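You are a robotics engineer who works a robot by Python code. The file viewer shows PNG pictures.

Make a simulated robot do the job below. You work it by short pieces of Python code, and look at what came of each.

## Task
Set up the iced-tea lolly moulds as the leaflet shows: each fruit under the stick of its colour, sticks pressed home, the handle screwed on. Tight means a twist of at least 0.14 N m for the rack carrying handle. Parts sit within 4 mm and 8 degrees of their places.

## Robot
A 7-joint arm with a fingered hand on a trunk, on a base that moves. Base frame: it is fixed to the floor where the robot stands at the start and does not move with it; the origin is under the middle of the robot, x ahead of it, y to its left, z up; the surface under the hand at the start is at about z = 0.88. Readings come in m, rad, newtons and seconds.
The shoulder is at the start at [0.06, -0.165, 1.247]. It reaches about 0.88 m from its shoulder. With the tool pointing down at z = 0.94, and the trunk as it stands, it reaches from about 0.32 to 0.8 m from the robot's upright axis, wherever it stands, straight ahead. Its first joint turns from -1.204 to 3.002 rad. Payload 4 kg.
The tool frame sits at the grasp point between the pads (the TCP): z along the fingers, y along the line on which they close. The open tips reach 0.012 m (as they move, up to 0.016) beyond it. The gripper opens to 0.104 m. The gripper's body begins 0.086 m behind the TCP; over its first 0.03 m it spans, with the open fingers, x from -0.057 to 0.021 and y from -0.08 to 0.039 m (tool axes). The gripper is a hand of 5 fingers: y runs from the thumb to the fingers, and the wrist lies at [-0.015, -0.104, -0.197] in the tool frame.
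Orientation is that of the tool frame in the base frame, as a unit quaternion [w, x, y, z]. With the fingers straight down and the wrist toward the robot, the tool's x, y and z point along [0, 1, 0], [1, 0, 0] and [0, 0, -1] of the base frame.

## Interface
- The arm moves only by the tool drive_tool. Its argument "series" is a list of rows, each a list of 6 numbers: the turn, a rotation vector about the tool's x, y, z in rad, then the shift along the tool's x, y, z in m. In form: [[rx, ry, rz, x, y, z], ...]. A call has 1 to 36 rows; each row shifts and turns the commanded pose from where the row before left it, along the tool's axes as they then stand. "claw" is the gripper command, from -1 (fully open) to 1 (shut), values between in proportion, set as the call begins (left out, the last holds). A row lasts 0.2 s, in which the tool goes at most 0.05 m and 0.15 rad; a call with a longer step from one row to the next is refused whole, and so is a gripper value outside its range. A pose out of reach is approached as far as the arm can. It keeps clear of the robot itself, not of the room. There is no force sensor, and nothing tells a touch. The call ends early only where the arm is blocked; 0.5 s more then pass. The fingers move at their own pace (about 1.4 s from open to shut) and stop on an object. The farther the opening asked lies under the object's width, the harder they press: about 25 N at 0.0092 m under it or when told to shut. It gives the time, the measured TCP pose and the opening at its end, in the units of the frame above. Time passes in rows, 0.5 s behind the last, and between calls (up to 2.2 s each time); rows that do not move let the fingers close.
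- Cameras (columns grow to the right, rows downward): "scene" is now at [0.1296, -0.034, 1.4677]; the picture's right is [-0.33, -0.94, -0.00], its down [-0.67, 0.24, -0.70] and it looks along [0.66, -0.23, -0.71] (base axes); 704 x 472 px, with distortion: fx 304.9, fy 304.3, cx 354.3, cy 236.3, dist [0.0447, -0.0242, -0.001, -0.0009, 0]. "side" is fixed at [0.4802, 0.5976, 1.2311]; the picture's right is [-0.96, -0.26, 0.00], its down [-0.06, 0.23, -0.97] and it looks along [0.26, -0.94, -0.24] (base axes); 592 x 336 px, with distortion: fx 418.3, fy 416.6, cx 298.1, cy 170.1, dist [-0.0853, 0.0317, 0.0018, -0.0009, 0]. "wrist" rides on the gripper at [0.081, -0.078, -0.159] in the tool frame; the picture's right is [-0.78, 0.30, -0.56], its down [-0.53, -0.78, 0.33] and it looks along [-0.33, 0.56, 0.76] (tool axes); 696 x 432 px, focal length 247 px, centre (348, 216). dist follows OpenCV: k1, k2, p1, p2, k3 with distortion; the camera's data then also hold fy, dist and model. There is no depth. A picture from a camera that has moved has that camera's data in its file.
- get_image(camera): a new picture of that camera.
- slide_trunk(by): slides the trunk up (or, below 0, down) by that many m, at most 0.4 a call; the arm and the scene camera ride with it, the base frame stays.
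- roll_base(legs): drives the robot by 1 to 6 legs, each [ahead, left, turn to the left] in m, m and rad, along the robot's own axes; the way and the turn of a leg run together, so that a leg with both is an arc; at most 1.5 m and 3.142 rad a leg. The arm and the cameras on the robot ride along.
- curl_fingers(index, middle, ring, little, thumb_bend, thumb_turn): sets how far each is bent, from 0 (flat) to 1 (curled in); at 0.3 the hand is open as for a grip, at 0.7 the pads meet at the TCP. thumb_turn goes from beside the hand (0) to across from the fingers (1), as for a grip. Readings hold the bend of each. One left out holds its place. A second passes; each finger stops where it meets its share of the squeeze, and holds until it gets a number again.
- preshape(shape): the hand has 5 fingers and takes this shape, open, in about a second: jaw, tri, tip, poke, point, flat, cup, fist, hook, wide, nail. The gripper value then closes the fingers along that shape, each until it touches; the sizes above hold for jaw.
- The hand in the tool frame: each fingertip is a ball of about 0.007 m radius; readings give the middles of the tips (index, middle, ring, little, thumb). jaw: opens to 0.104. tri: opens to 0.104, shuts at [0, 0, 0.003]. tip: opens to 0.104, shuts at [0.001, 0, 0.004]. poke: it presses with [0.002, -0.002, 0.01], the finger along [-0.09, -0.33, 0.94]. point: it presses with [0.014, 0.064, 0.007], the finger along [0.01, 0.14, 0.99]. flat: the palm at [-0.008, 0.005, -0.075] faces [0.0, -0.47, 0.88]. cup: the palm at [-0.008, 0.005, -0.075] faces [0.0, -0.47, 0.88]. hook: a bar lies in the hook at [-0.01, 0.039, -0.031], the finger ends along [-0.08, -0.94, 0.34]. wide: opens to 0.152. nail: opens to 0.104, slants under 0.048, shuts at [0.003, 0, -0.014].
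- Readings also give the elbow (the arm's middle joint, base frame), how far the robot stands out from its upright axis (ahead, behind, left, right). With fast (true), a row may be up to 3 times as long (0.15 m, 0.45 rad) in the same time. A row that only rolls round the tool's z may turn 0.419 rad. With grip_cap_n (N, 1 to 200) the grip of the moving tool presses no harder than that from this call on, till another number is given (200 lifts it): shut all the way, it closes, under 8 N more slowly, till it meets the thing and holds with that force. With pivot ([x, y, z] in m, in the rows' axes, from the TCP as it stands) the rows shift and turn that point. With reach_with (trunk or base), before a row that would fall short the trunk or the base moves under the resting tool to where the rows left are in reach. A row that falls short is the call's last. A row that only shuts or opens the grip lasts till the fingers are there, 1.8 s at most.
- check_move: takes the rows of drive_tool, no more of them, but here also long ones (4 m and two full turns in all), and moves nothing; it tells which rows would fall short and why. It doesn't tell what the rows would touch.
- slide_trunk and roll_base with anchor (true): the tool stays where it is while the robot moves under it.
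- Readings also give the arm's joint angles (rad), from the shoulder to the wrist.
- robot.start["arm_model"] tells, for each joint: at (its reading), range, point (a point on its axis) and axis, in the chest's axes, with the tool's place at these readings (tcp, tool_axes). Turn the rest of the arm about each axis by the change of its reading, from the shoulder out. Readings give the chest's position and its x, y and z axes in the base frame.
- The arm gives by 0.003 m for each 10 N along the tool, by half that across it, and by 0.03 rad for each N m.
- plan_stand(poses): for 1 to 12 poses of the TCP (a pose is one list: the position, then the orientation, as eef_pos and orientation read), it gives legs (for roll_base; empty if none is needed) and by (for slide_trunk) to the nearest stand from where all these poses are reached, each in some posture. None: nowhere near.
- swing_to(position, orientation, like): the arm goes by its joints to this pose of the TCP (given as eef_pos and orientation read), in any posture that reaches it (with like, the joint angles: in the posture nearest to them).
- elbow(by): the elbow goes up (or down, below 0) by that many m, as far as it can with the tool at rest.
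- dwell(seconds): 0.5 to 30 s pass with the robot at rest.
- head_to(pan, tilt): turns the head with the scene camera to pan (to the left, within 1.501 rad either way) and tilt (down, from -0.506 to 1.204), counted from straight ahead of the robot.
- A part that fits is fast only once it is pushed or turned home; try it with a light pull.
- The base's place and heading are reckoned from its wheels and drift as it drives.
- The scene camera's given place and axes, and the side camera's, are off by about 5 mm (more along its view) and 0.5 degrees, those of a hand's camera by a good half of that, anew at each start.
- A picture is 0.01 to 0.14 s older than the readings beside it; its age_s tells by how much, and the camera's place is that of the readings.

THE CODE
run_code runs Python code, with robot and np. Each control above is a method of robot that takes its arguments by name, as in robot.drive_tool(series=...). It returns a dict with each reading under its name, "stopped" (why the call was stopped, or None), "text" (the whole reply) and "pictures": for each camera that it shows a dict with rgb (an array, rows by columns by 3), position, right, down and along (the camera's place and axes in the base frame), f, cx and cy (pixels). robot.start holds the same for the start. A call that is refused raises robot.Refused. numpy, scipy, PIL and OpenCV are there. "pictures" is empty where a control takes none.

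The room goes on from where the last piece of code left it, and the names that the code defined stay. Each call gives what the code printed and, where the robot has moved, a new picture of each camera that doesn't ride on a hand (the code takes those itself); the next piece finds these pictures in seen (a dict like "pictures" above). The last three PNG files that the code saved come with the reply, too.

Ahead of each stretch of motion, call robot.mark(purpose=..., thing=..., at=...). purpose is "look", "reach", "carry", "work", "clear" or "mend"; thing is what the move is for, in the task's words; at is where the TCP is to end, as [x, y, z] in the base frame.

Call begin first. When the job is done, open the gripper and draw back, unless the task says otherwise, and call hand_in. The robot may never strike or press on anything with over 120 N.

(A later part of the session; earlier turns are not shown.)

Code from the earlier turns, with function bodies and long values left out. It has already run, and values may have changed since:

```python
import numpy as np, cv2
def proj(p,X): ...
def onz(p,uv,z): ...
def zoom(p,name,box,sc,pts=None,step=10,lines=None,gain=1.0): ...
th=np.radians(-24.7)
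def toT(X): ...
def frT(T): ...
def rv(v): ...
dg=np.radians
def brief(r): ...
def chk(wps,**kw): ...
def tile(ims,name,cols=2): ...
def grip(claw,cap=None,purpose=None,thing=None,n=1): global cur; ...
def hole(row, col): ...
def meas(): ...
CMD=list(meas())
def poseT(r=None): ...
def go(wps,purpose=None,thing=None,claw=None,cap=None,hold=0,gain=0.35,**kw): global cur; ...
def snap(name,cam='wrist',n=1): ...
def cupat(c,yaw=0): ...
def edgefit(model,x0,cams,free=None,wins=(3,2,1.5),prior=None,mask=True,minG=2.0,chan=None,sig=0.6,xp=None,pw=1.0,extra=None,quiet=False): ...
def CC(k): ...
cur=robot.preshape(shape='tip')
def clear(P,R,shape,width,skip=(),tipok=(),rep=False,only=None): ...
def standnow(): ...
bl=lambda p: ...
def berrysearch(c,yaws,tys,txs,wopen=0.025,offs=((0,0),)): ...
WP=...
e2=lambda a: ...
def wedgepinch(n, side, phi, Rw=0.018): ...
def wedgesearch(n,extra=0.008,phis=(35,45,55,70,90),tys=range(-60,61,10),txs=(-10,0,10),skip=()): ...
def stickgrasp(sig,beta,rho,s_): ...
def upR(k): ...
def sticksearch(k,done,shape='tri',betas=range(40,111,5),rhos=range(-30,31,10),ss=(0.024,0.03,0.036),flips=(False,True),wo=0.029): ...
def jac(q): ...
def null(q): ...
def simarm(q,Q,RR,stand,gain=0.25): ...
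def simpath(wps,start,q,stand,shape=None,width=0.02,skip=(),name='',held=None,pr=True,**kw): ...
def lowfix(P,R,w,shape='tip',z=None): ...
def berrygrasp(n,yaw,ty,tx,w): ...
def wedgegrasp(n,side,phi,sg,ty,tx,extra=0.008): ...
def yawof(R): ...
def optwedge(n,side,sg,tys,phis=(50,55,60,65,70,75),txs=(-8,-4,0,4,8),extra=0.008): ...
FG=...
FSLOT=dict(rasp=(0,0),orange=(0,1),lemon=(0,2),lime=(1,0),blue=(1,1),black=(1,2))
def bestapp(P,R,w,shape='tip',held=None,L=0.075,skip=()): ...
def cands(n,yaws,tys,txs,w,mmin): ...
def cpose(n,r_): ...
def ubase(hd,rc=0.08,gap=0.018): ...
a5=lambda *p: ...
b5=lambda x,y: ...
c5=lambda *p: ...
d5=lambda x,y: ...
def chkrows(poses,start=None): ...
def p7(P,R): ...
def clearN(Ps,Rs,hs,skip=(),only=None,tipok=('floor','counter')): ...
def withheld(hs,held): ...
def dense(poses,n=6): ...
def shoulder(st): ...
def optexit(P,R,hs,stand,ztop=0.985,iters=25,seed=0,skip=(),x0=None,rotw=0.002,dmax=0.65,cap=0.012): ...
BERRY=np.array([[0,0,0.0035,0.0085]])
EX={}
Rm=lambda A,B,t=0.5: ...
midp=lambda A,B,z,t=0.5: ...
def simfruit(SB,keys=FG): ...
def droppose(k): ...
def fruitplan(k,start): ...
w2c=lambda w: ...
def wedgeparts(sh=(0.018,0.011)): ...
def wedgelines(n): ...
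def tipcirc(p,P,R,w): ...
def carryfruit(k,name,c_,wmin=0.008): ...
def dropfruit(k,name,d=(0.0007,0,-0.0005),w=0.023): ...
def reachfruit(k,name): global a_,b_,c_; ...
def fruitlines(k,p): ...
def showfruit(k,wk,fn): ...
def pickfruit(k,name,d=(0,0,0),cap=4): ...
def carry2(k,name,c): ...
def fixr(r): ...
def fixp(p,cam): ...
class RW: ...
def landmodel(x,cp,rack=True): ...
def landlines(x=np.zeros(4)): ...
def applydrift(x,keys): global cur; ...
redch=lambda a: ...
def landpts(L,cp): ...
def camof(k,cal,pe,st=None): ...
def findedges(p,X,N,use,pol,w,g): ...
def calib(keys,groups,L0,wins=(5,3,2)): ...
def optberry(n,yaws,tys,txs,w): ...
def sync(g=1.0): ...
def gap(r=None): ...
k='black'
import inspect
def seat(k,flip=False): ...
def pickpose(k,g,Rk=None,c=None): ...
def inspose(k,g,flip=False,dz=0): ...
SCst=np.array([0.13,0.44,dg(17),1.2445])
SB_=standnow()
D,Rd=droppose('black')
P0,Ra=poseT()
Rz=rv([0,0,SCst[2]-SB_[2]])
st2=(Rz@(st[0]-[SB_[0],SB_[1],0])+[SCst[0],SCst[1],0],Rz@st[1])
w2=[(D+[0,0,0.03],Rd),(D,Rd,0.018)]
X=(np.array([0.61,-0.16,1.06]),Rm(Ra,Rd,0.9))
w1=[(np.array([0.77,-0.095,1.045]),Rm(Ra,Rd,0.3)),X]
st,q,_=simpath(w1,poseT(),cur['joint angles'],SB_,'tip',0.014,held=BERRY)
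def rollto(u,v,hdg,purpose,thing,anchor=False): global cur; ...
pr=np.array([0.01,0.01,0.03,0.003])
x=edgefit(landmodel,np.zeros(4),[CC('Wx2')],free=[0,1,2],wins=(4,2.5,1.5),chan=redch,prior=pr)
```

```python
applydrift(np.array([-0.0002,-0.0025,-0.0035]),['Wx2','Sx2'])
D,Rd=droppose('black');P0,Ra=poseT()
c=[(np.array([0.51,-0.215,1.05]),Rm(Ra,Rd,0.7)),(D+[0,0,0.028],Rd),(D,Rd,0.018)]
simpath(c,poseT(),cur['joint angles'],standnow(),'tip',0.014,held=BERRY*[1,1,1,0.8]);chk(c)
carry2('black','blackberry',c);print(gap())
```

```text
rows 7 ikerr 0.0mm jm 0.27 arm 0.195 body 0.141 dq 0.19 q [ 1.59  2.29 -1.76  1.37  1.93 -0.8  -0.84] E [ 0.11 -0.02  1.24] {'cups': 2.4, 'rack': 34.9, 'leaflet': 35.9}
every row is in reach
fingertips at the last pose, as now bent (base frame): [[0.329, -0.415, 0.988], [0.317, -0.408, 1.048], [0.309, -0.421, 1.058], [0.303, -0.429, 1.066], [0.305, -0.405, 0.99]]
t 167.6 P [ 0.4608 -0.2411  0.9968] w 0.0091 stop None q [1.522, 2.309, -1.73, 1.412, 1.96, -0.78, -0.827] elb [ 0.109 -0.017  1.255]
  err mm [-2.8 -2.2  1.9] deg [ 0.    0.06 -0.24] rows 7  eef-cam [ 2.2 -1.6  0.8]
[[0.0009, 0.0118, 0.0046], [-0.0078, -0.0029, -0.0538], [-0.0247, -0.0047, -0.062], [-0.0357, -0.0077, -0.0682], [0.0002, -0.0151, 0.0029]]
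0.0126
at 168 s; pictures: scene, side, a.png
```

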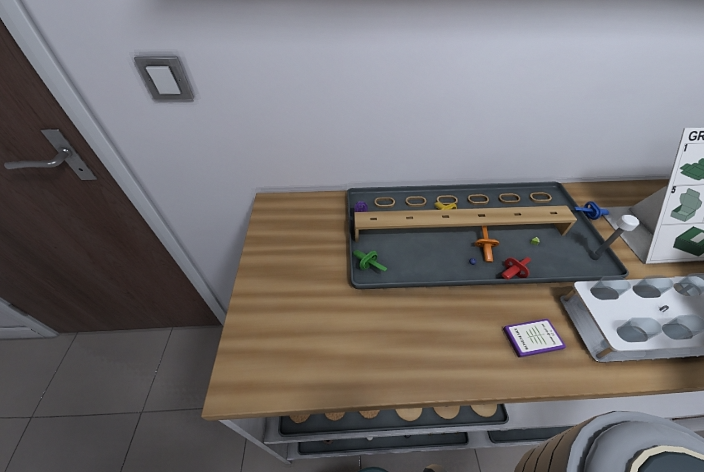

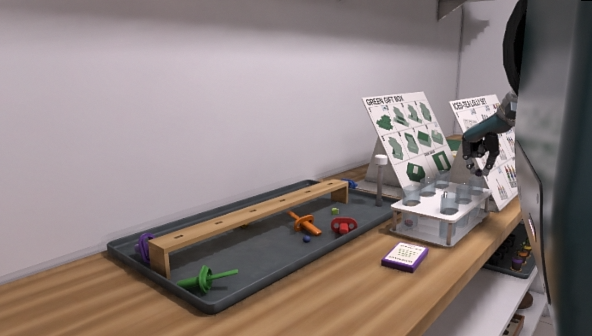

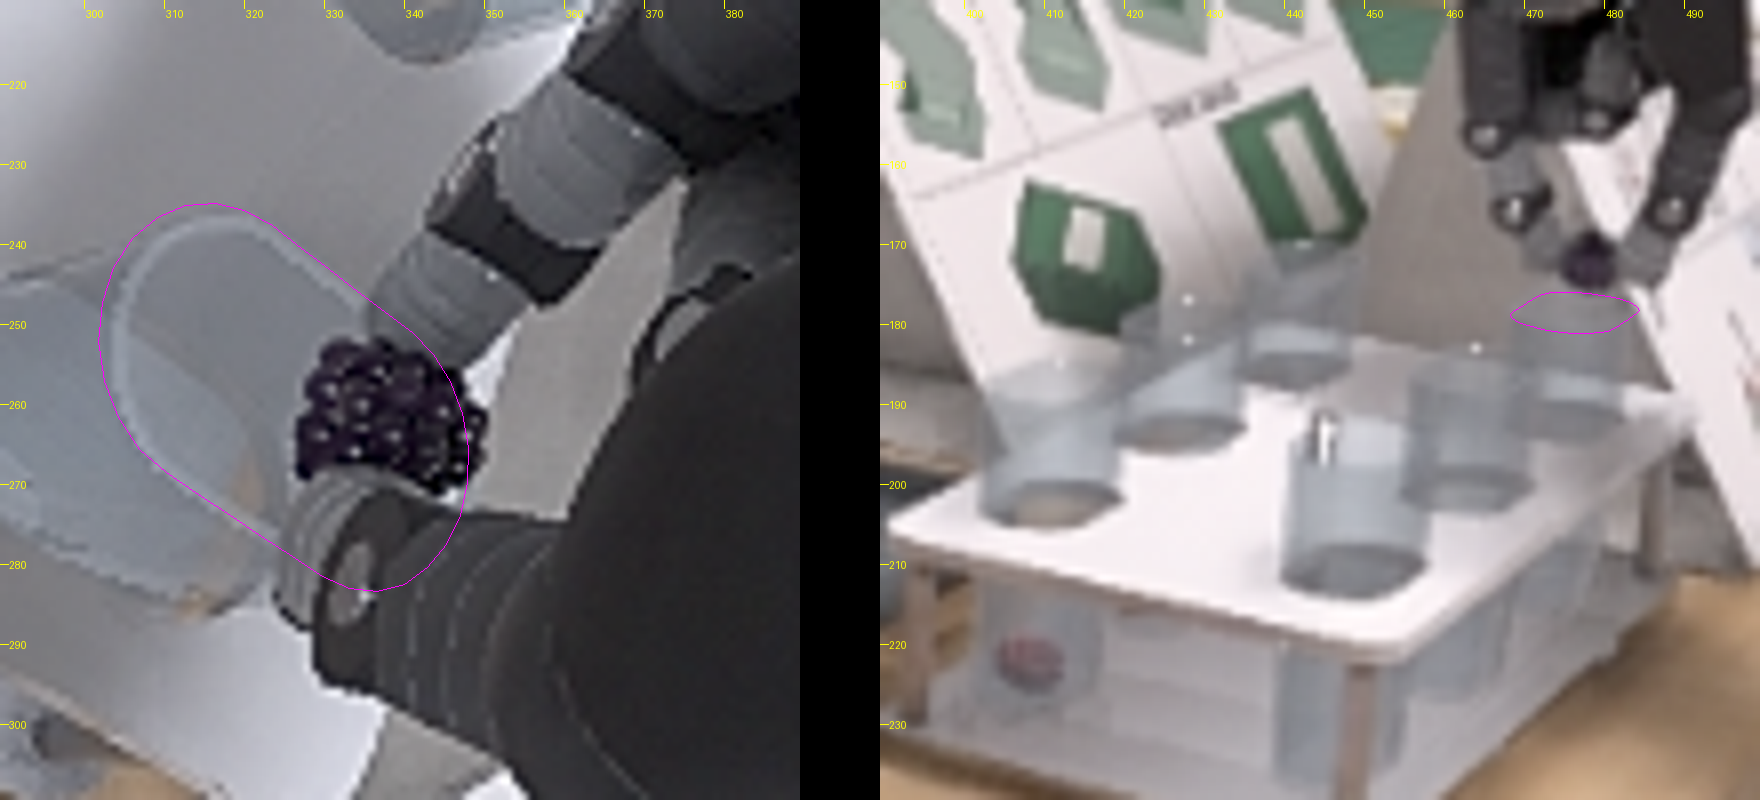

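```python
sync(0.9)
go([(D+[0.0026,0,-0.0005],Rd,0.005)],'carry','blackberry')
snap('Wf2'+k);snap('Df2'+k,'side',2);L=cupat(hole(*FSLOT[k]))[:1]
tile([zoom(CC('Wf2'+k),None,(290,210,390,310),8,gain=1.4,lines=L),zoom(CC('Df2'+k),None,(440,150,500,210),13,gain=1.4,lines=L)],'a.png')
```

```text
t 169.2 P [ 0.4665 -0.2367  0.9895] w 0.0091 stop None q [1.532, 2.295, -1.749, 1.41, 1.957, -0.766, -0.826] elb [ 0.115 -0.021  1.252]
  err mm [ 1.4  1.  -0.8] deg [0.09 0.01 0.16] rows 2  eef-cam [0.1 0.8 0.5]
at 169 s; pictures: scene, side, a.png
```

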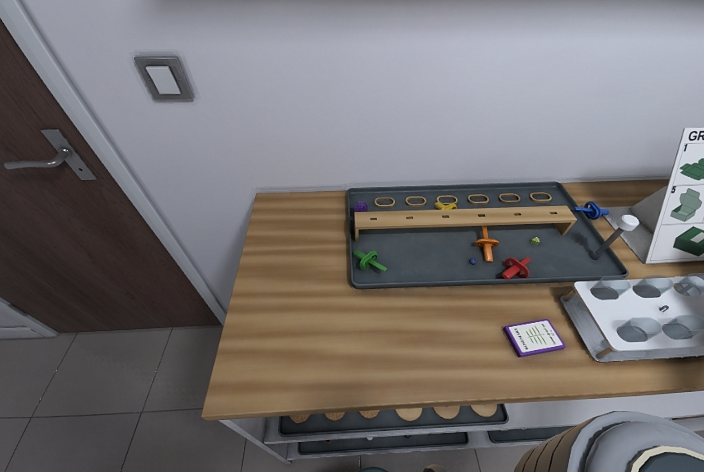

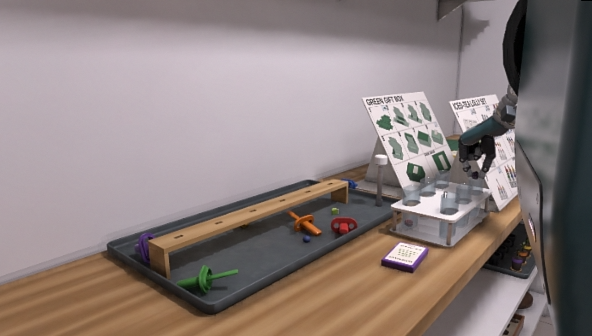

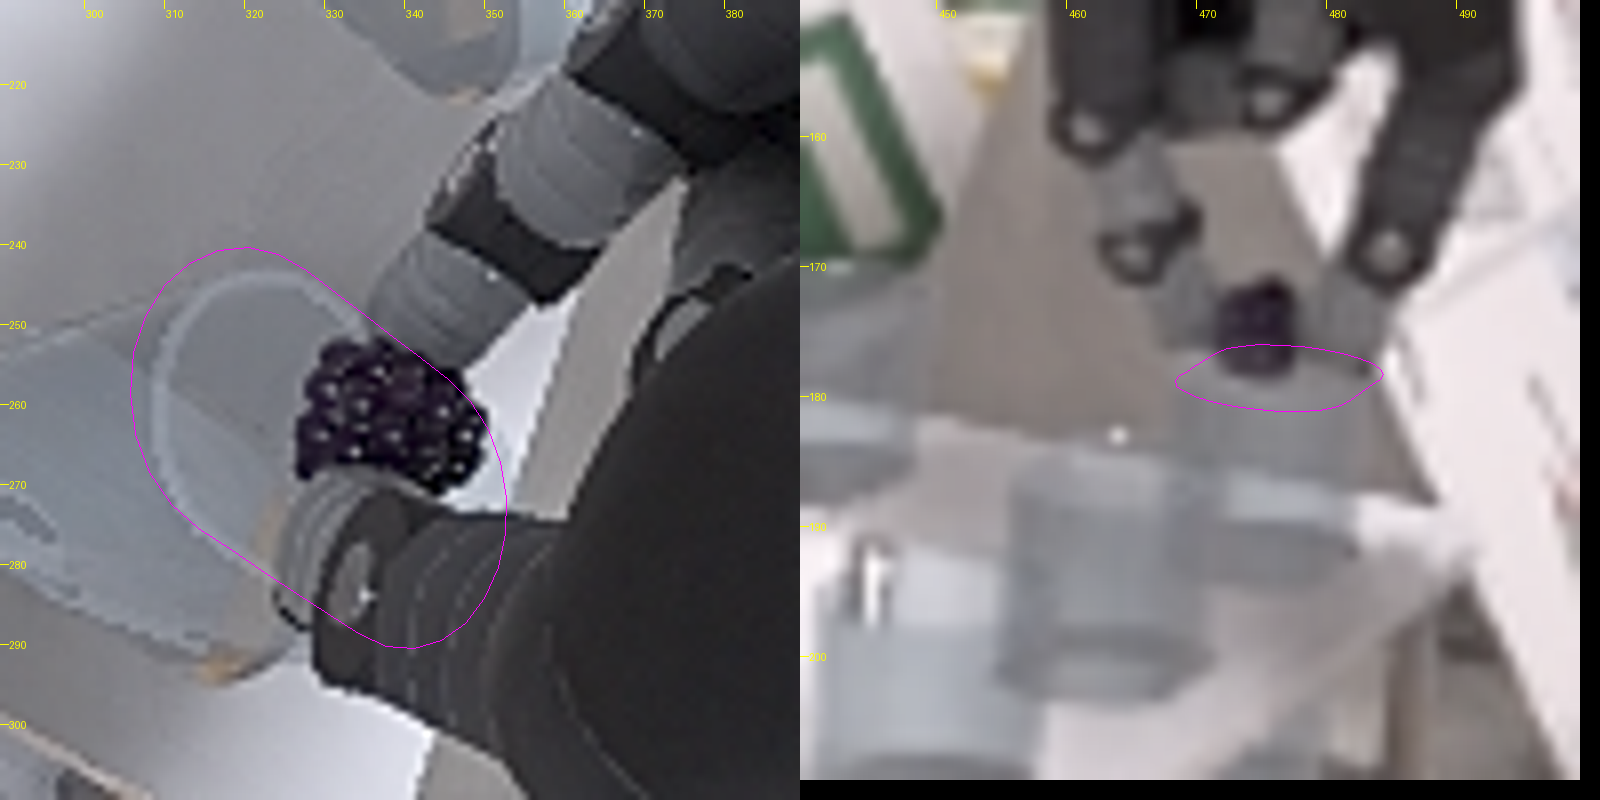

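```python
grip(w2c(0.023),purpose='clear',thing='blackberry');snap('Wf3'+k);snap('Df3'+k,'side',2)
tile([zoom(CC('Wf3'+k),None,(260,210,390,320),6.5,gain=1.4),zoom(CC('Df3'+k),None,(390,150,500,255),7,gain=1.4)],'a.png')
sync(0.5)
k='lime';print(FG[k]);print([ (e[0],yawof(e[1])) for e in EX[k]])
print(clear(*FG[k][:2],'tip',FG[k][2],rep=True))
a_,b_,c_=fruitplan(k,poseT());chk(a_+b_)
st,q,_=simpath(a_+b_,poseT(),cur['joint angles'],standnow(),'tip',FG[k][2],name=k)
st,q,_=simpath(c_,st,q,standnow(),'tip',0.014,name='drop',held=BERRY*[1,1,1,0.8])
for x in a_+b_+c_: print(x[0],round(yawof(x[1])))
p=CC('Wx2');c=proj(p,frT(FG[k][0]))[0].astype(int)
zoom(p,'b.png',(c[0]-30,c[1]-25,c[0]+30,c[1]+25),14,lines=fruitlines(k,p)+tipcirc(p,*FG[k]),gain=1.5)
```

```text
t 170.7 P [ 0.4665 -0.2367  0.9895] w 0.0238 stop None q [1.532, 2.295, -1.749, 1.41, 1.957, -0.768, -0.826] elb [ 0.116 -0.019  1.252]
  tips [[-0.0009, 0.019, 0.0043], [-0.0091, -0.0034, -0.0505], [-0.0249, -0.0061, -0.0579], [-0.0364, -0.0083, -0.0648], [0.0002, -0.0205, 0.0028]] [0.61, 0.94, 0.97, 0.98, 0.61, 1.0]
(array([ 0.7206, -0.0334,  0.8977]), array([[-0.4141,  0.7363,  0.5352],
       [ 0.5104,  0.6747, -0.5332],
       [-0.7537,  0.0523, -0.6552]]), np.float64(0.023144585185902754))
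[(array([ 0.7077, -0.0326,  0.9084]), 43.8), (array([ 0.7006, -0.0421,  0.9343]), 43.3), (array([ 0.7044, -0.0449,  0.9704]), 42.5)]
{'floor': np.float64(0.8), 'counter': np.float64(4.9), 'bench': np.float64(7.3), 'cups': np.float64(9.3), 'packet': np.float64(15.0)}
every row is in reach
fingertips at the last pose, as now bent (base frame): [[0.66, -0.329, 0.896], [0.626, -0.303, 0.937], [0.624, -0.309, 0.955], [0.622, -0.312, 0.967], [0.623, -0.34, 0.895]]
lime       rows 18 ikerr 0.0mm jm 0.13 arm 0.046 body 0.139 dq 0.39 q [ 1.28  1.7  -2.02  1.62 -0.81 -0.29  1.48] E [ 0.31 -0.03  1.25] {'bench': 7.3, 'cups': 7.9, 'floor': 8.0}
drop       rows 16 ikerr 0.0mm jm 0.16 arm 0.047 body 0.127 dq 0.17 q [ 0.72  2.33 -1.68  1.82  0.04  0.56  1.11] E [0.17 0.01 1.41] {'cups': 2.4, 'floor': 7.8, 'bench': 8.4}
[ 0.466  -0.2374  1.0195] 0
[ 0.5852 -0.1412  1.04  ] 21
[ 0.7044 -0.0449  1.0004] 42
[ 0.7044 -0.0449  0.9704] 42
[ 0.7006 -0.0421  0.9343] 43
[ 0.7077 -0.0326  0.9084] 44
[ 0.7206 -0.0334  0.8977] 42
[ 0.7077 -0.0326  0.9084] 44
[ 0.7006 -0.0421  0.9343] 43
[ 0.7044 -0.0449  0.9704] 42
[ 0.6682 -0.0485  1.035 ] 41
[ 0.5595 -0.0595  1.05  ] 37
[ 0.4629 -0.0693  1.0155] 35
[ 0.4629 -0.0693  0.9905] 35
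at 171 s; pictures: scene, side, a.png, b.png
```

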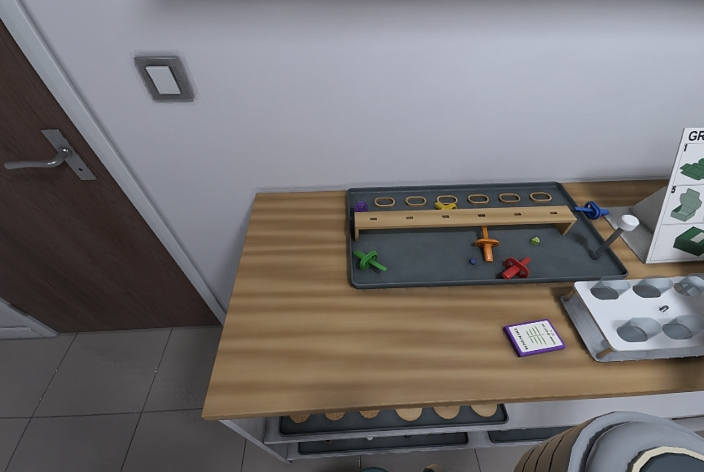

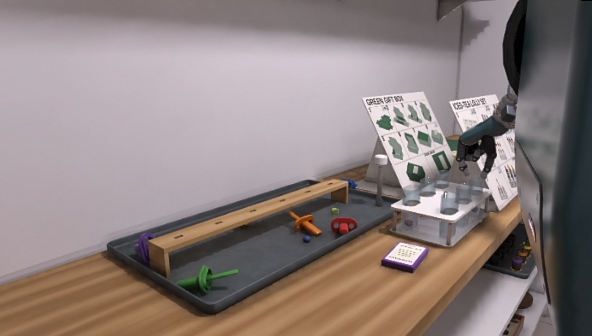

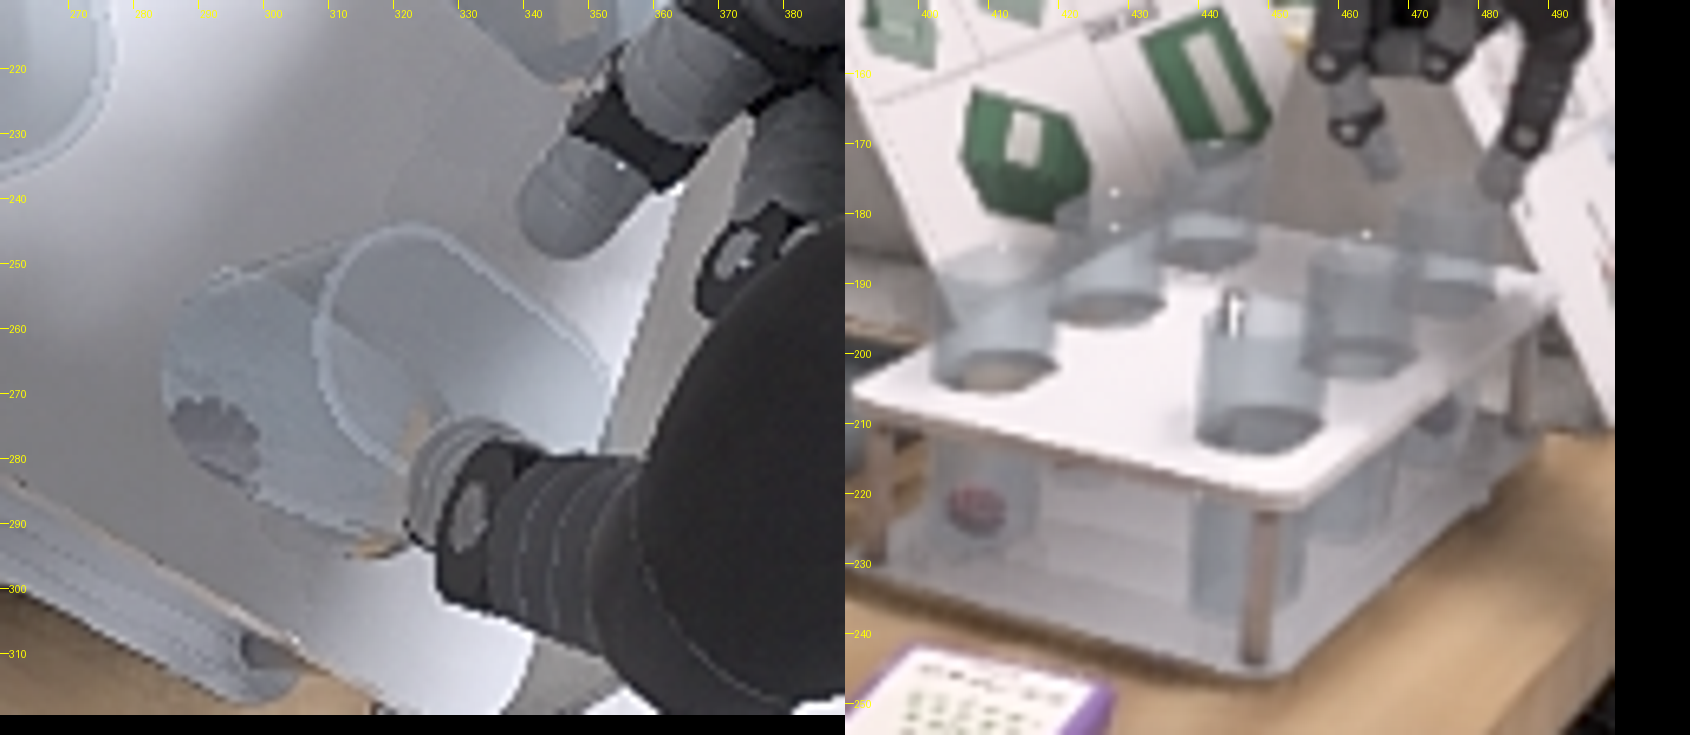

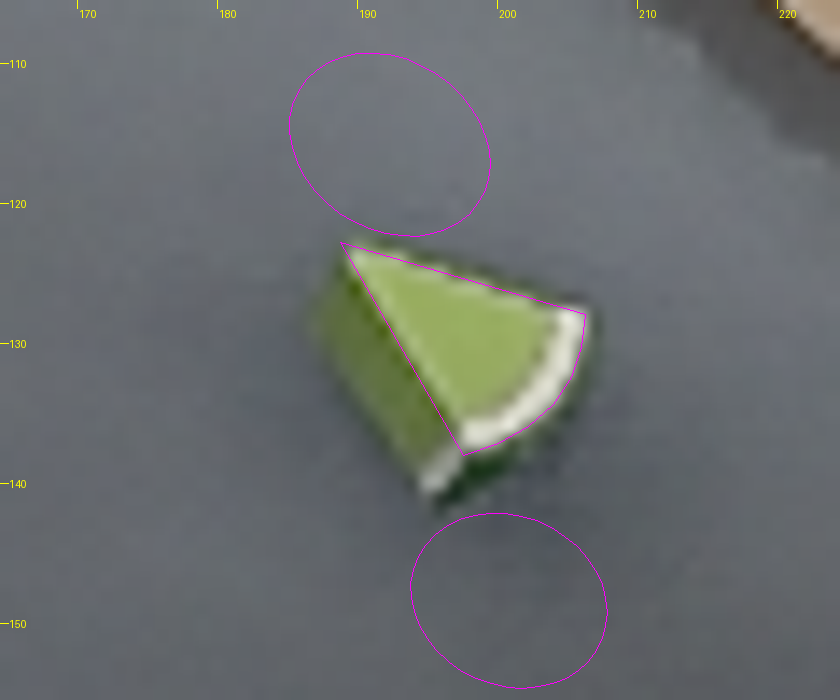

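```python
go(a_,'reach','lime wedge',claw=w2c(FG[k][2]-0.001));snap('Wa'+k);showfruit(k,'Wa'+k,'b.png')
x=edgefit(landmodel,np.zeros(4),[CC('Wa'+k)],free=[0,1,2],wins=(4,2.5,1.5),chan=redch,prior=pr);print(x*1000)
```

```text
t 173.6 P [ 0.7067 -0.0453  0.9711] w 0.0231 stop None q [1.726, 1.95, -2.084, 1.777, 0.642, -0.232, -0.185] elb [ 0.23  -0.043  1.219]
  err mm [ 2.4 -0.1  0.6] deg [-0.07  0.07  0.07] rows 12  eef-cam [-0.2 -0.8  0.2]
n [32] med 0.26
[-3.7099 -1.6011 -9.6718  0.    ]
at 174 s; pictures: scene, side, b.png
```

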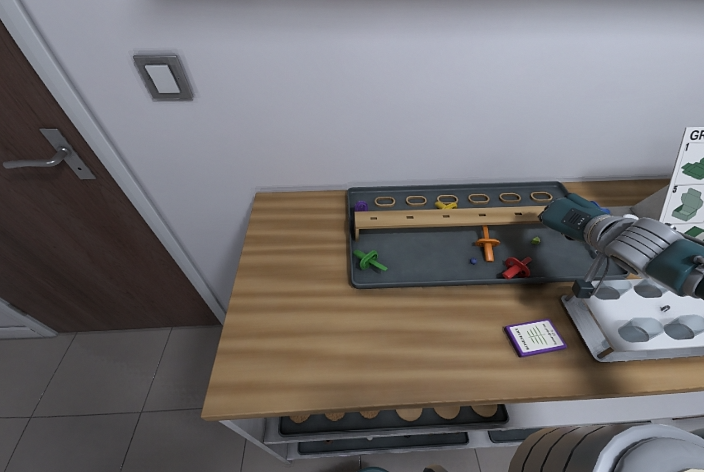

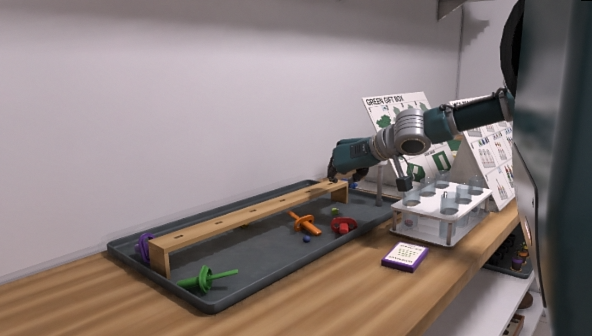

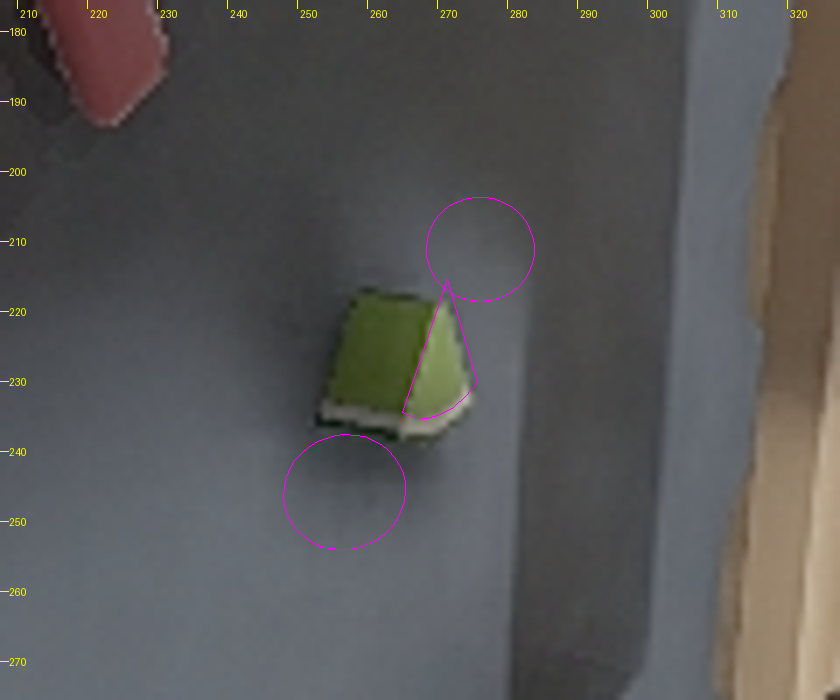

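```python
print(WP['lime'])
p=CC('Wa'+k);Lw=toT(np.array(wedgelines('lime')[0]));print(Lw[[0,1,-2]]);print(proj(p,frT(Lw[[0,1,-2]])))
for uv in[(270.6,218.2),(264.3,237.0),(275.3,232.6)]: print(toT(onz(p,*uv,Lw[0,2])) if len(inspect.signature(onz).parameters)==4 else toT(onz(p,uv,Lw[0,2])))
zoom(p,'a.png',(0,0,696,432),1.8,lines=landlines(),gain=1.3,step=50)
```

```text
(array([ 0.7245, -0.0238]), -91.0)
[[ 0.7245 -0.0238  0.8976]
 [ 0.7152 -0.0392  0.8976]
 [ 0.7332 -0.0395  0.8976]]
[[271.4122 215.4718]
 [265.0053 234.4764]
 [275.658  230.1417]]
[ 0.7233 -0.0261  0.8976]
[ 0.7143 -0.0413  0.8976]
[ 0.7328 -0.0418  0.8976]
at 174 s; pictures: a.png
```

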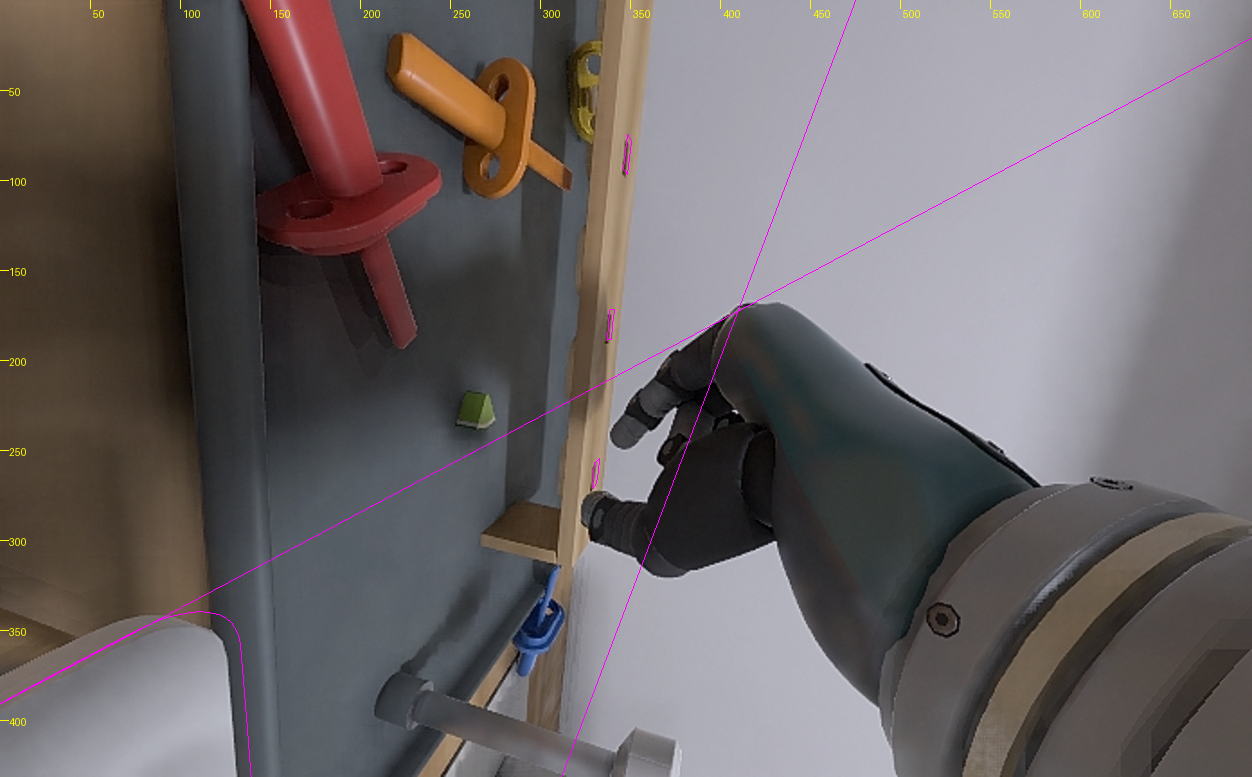

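```python
sync(0.5);d=np.array([-0.0008,-0.0022,0.0002])
go([(x[0]+d,*x[1:]) for x in b_],'reach','lime wedge');snap('Wb'+k)
p=CC('Wb'+k);zoom(p,'b.png',(280,200,400,310),7,lines=[frT(toT(l)+d*[1,1,0]) for l in fruitlines(k,p)]+tipcirc(p,FG[k][0]+d,*FG[k][1:]),gain=1.8)
```

```text
t 176.3 P [ 0.7187 -0.036   0.8972] w 0.0227 stop None q [2.032, 1.866, -2.539, 1.644, -0.124, -0.187, 0.559] elb [ 0.266 -0.041  1.196]
  err mm [-1.4  0.  -0.8] deg [ 0.03 -0.07 -0.02] rows 8  eef-cam [ 0.5 -0.8  0.2]
at 176 s; pictures: scene, side, b.png
```

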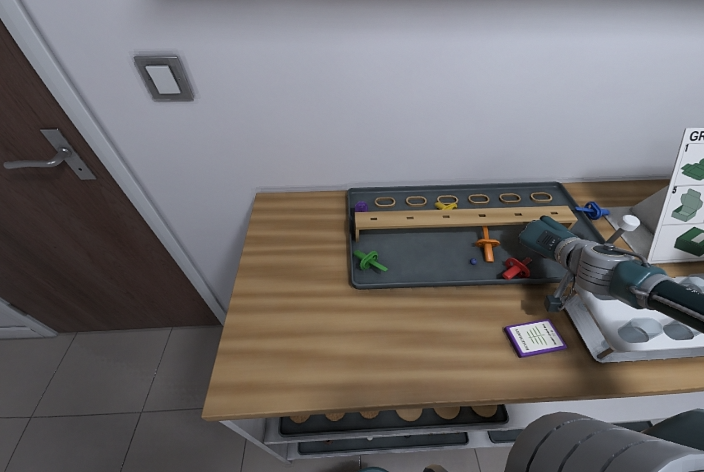

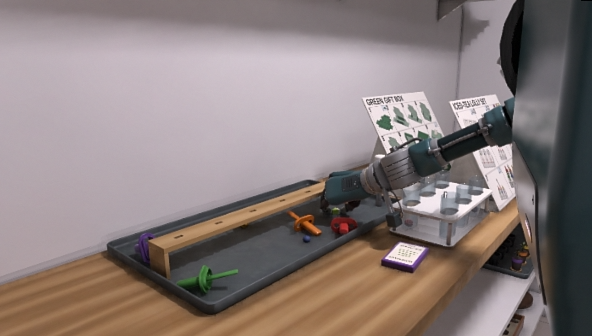

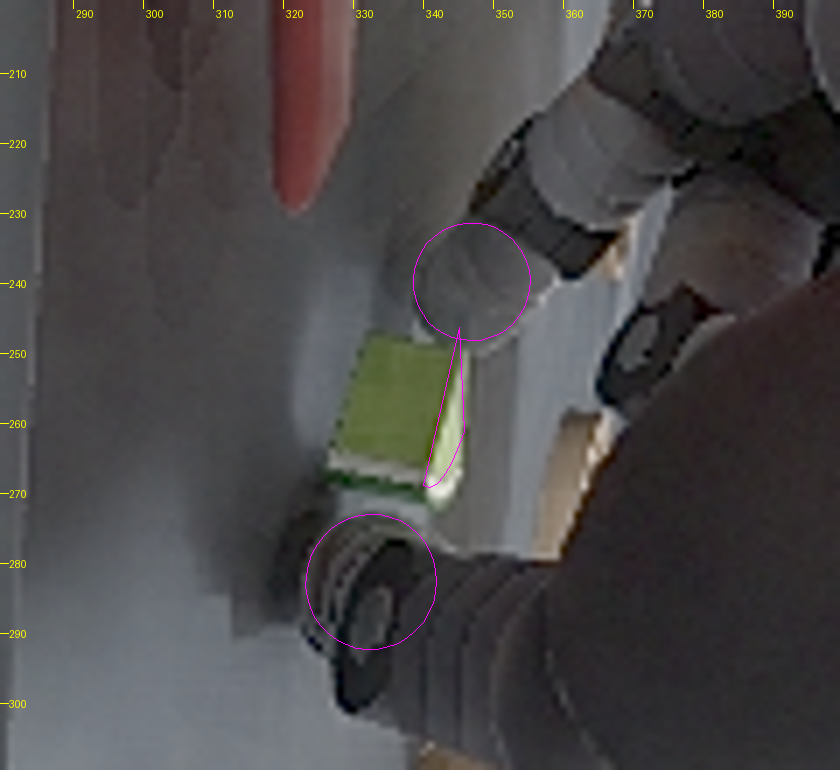

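```python
grip(1,4,'reach','lime wedge');snap('Wg'+k);print('gap',gap())
i1=zoom(CC('Wg'+k),None,(290,210,390,310),7,gain=1.8);i1.save('b.png')
cc=[(x[0]+(d if i<3 else 0),*x[1:]) for i,x in enumerate(c_)]
simpath(cc,poseT(),cur['joint angles'],standnow(),'tip',0.014,name='drop',held=BERRY*[1,1,1,0.8]);chk(cc)
```

```text
t 177.6 P [ 0.7187 -0.0361  0.8974] w 0.0073 stop None q [2.033, 1.866, -2.539, 1.644, -0.124, -0.187, 0.559] elb [ 0.266 -0.041  1.196]
  tips [[0.0004, 0.0118, 0.0048], [-0.0091, -0.0029, -0.051], [-0.0252, -0.0062, -0.0587], [-0.0359, -0.0077, -0.0652], [-0.0005, -0.014, 0.0035]] [0.64, 0.95, 0.98, 0.98, 0.67, 1.0]
gap 0.0115
drop       rows 16 ikerr 0.0mm jm 0.12 arm 0.043 body 0.127 dq 0.52 q [ 0.66  2.33 -1.68  1.83  0.14  0.57  1.03] E [0.18 0.01 1.42] {'cups': 2.4, 'floor': 7.8, 'bench': 9.6}
every row is in reach
fingertips at the last pose, as now bent (base frame): [[0.403, -0.254, 0.986], [0.388, -0.257, 1.043], [0.388, -0.271, 1.053], [0.388, -0.281, 1.061], [0.378, -0.259, 0.988]]
at 178 s; pictures: scene, side, b.png
```

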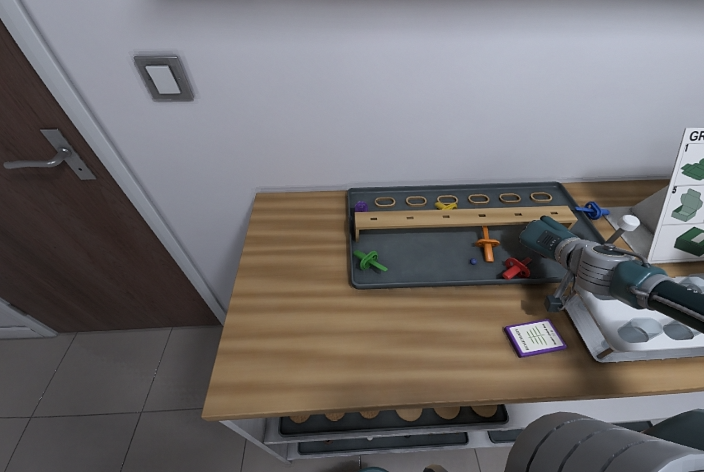

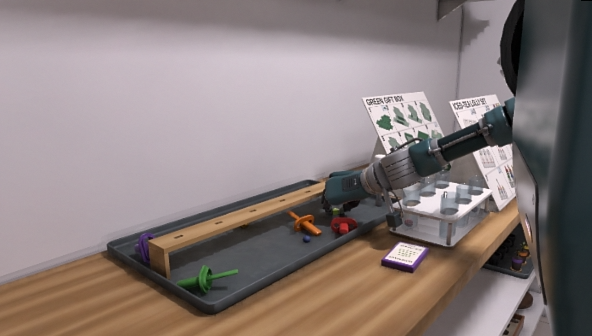

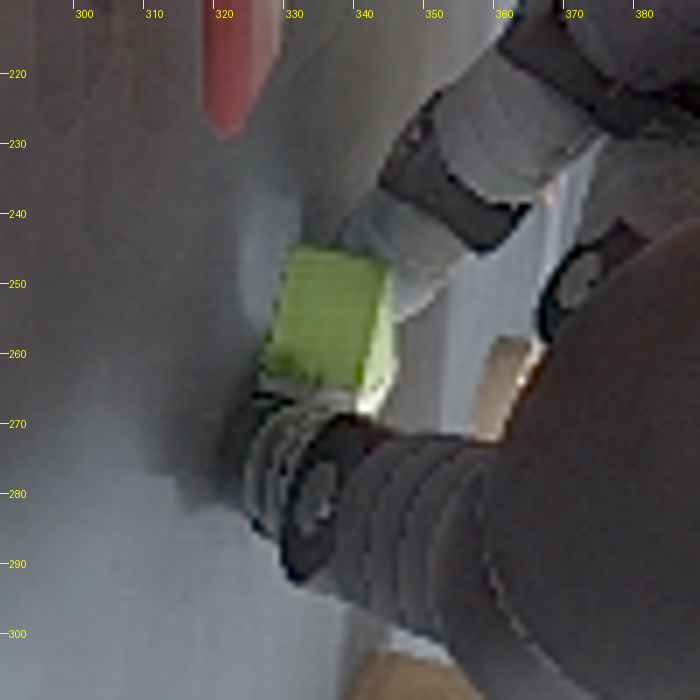

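```python
go(cc[:3],'carry','lime wedge');print(gap());snap('Wc'+k)
zoom(CC('Wc'+k),'b.png',(290,210,390,310),7,gain=1.5)
if gap()>0.0105 and not cur['stopped']:
    carry2(k,'lime wedge',cc[3:]);print(gap())
```

```text
t 179.4 P [ 0.7042 -0.0479  0.9714] w 0.0071 stop None q [1.4, 1.906, -1.894, 1.775, 0.119, -0.171, 0.447] elb [ 0.243 -0.043  1.259]
  err mm [ 0.2 -0.3  0.1] deg [-0.21 -0.01  0.03] rows 6  eef-cam [ 0.6 -1.1  1.3]
0.0122
t 181.9 P [ 0.461  -0.0692  0.996 ] w 0.0088 stop None q [0.377, 2.344, -1.62, 1.854, 0.56, 0.63, 0.696] elb [0.234 0.027 1.455]
  err mm [-2.4  1.   1.5] deg [ 0.17  0.06 -0.3 ] rows 10  eef-cam [ 1.  -1.7 -0.1]
[[-0.0002, 0.0126, 0.0054], [-0.0085, -0.0028, -0.0539], [-0.0249, -0.0058, -0.0609], [-0.037, -0.0073, -0.0672], [-0.0005, -0.0134, 0.0033]]
0.0117
at 182 s; pictures: scene, side, b.png, a.png
```

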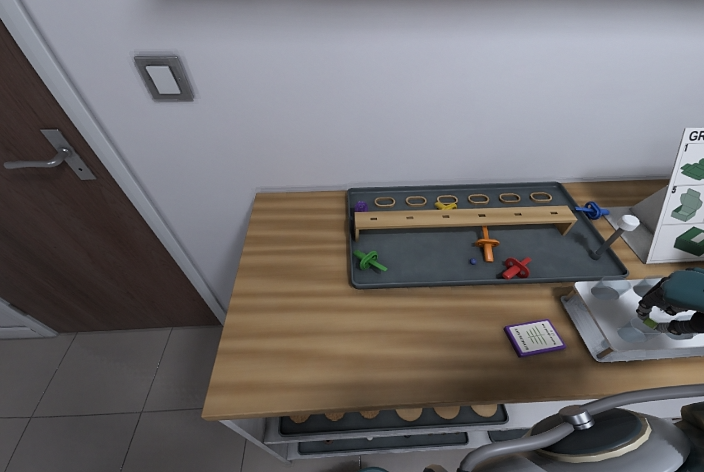

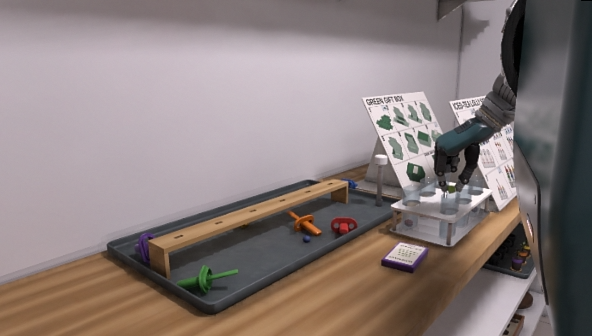

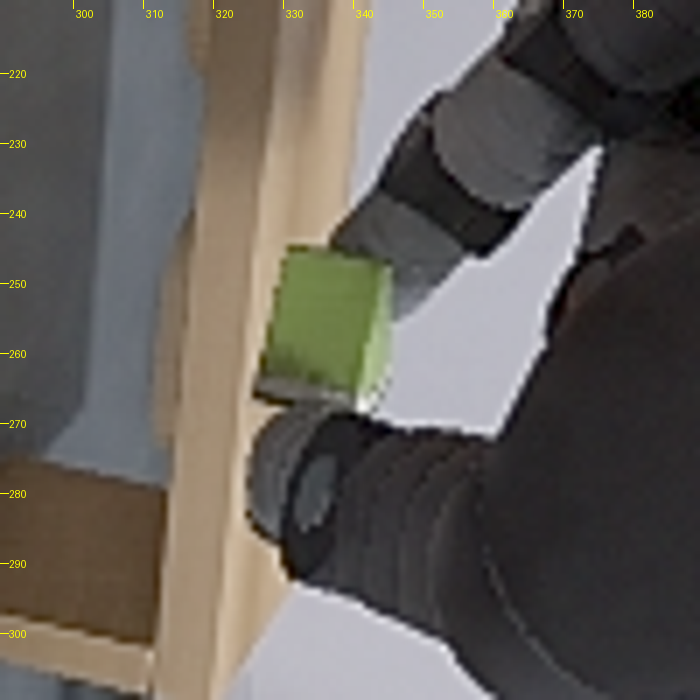

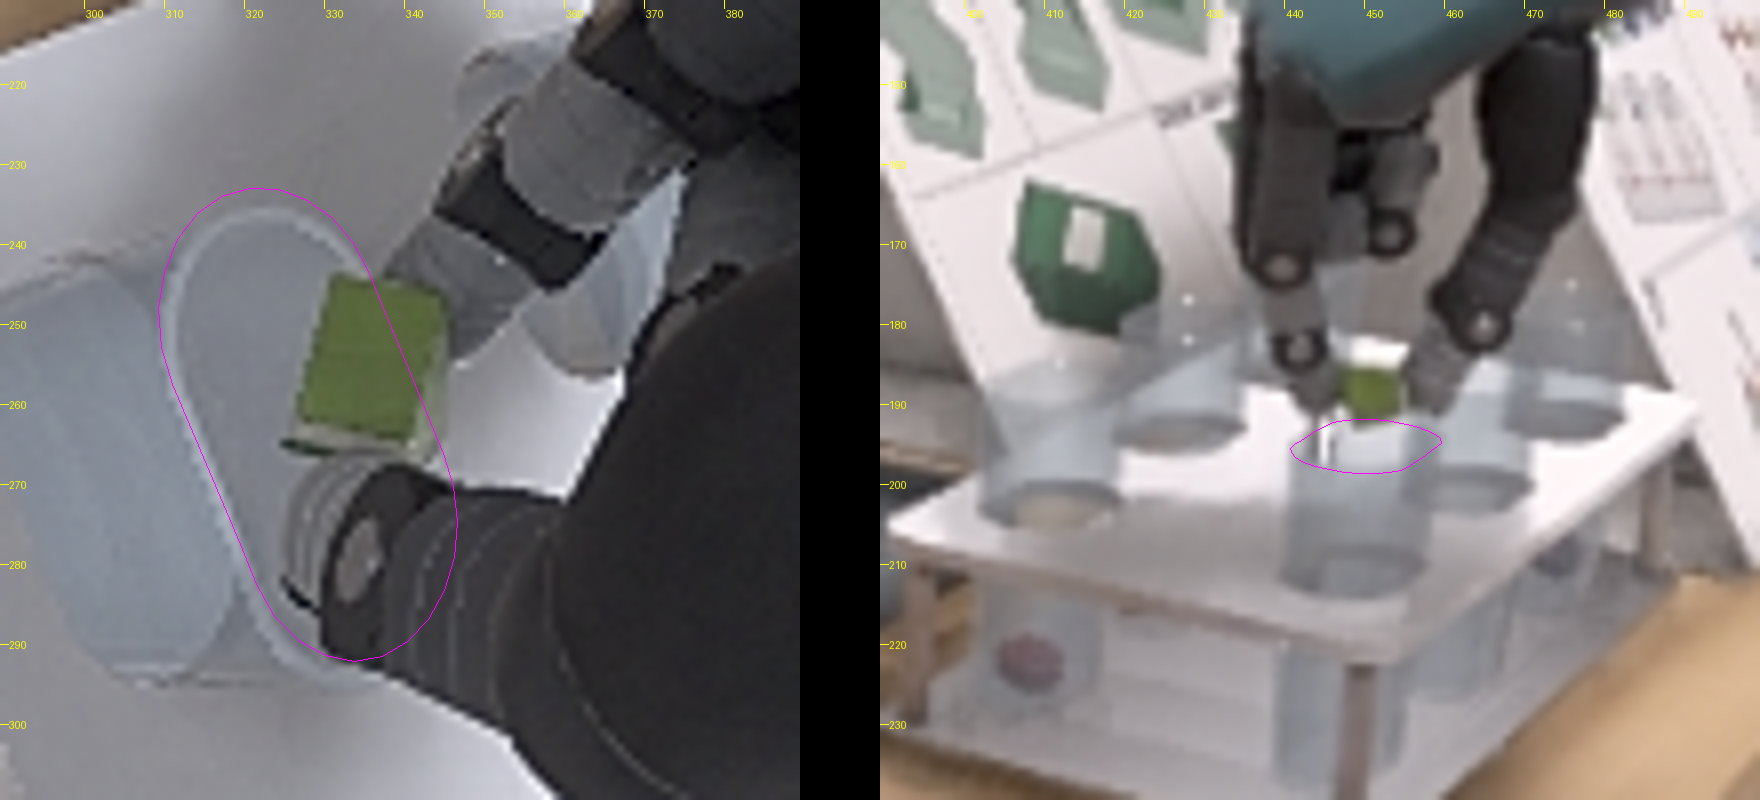

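```python
sync(0.6);dropfruit('lime','lime wedge',d=(0.0008,-0.002,-0.0008),w=0.024)
k='blue';print(FG[k]);print([ (e[0],yawof(e[1])) for e in EX[k]])
print(clear(*FG[k][:2],'tip',FG[k][2],rep=True))
a_,b_,c_=fruitplan(k,poseT());chk(a_+b_)
st,q,_=simpath(a_+b_,poseT(),cur['joint angles'],standnow(),'tip',FG[k][2],name=k)
st,q,_=simpath(c_,st,q,standnow(),'tip',0.014,name='drop',held=BERRY*[1,1,1,0.8])
for x in a_+b_+c_: print(x[0],round(yawof(x[1])))
```

```text
t 183.4 P [ 0.4647 -0.0721  0.991 ] w 0.0087 stop None q [0.38, 2.321, -1.62, 1.838, 0.562, 0.623, 0.693] elb [0.234 0.024 1.447]
  err mm [ 1.5 -0.4  0.3] deg [ 0.14 -0.07 -0.29] rows 2  eef-cam [-0.8 -0.9  1.9]
t 184.9 P [ 0.4664 -0.0714  0.9895] w 0.0237 stop None q [0.379, 2.32, -1.618, 1.838, 0.562, 0.623, 0.693] elb [0.234 0.024 1.448]
  tips [[0.0011, 0.02, 0.0037], [-0.0081, -0.004, -0.0483], [-0.0252, -0.0056, -0.0569], [-0.0373, -0.0083, -0.062], [-0.0002, -0.021, 0.003]] [0.59, 0.94, 0.96, 0.96, 0.61, 1.0]
(array([0.6714, 0.1365, 0.8983]), array([[-0.342 ,  0.9397,  0.    ],
       [ 0.9397,  0.342 ,  0.    ],
       [ 0.    ,  0.    , -1.    ]]), 0.025)
[(array([0.6703, 0.1367, 0.9144]), 20.0), (array([0.6703, 0.1367, 0.9347]), 20.0), (array([0.6703, 0.1367, 0.97  ]), 20.0)]
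{'floor': np.float64(0.7), 'counter': np.float64(4.8), 's_orange': np.float64(12.6), 'rim': np.float64(19.1), 's_red': np.float64(29.9)}
every row is in reach
fingertips at the last pose, as now bent (base frame): [[0.687, -0.158, 0.893], [0.663, -0.164, 0.945], [0.659, -0.181, 0.954], [0.656, -0.193, 0.959], [0.646, -0.155, 0.894]]
blue       rows 18 ikerr 0.0mm jm 0.17 arm 0.147 body 0.127 dq 0.18 q [-0.41  1.91 -0.41  1.85  0.68 -0.1   1.17] E [0.39 0.01 1.34] {'cups': 7.1, 'floor': 11.8, 's_orange': 12.6}
drop       rows 18 ikerr 0.0mm jm 0.20 arm 0.147 body 0.131 dq 0.18 q [ 0.57  2.18 -1.72  1.44  0.27  0.8   1.25] E [ 0.23 -0.01  1.4 ] {'cups': 2.5, 'floor': 11.8, 's_orange': 12.9}
[ 0.4642 -0.0714  1.0198] 35
[0.5673 0.0326 1.04  ] 27
[0.6703 0.1367 1.    ] 20
[0.6703 0.1367 0.97  ] 20
[0.6703 0.1367 0.9347] 20
[0.6703 0.1367 0.9144] 20
[0.6714 0.1365 0.8983] 20
[0.6703 0.1367 0.9144] 20
[0.6703 0.1367 0.9347] 20
[0.6703 0.1367 0.97  ] 20
[0.6392 0.0931 1.035 ] 20
[ 0.5459 -0.0379  1.05  ] 20
[ 0.4629 -0.1543  1.0155] 20
[ 0.4629 -0.1543  0.9905] 20
at 185 s; pictures: scene, side, a.png
```

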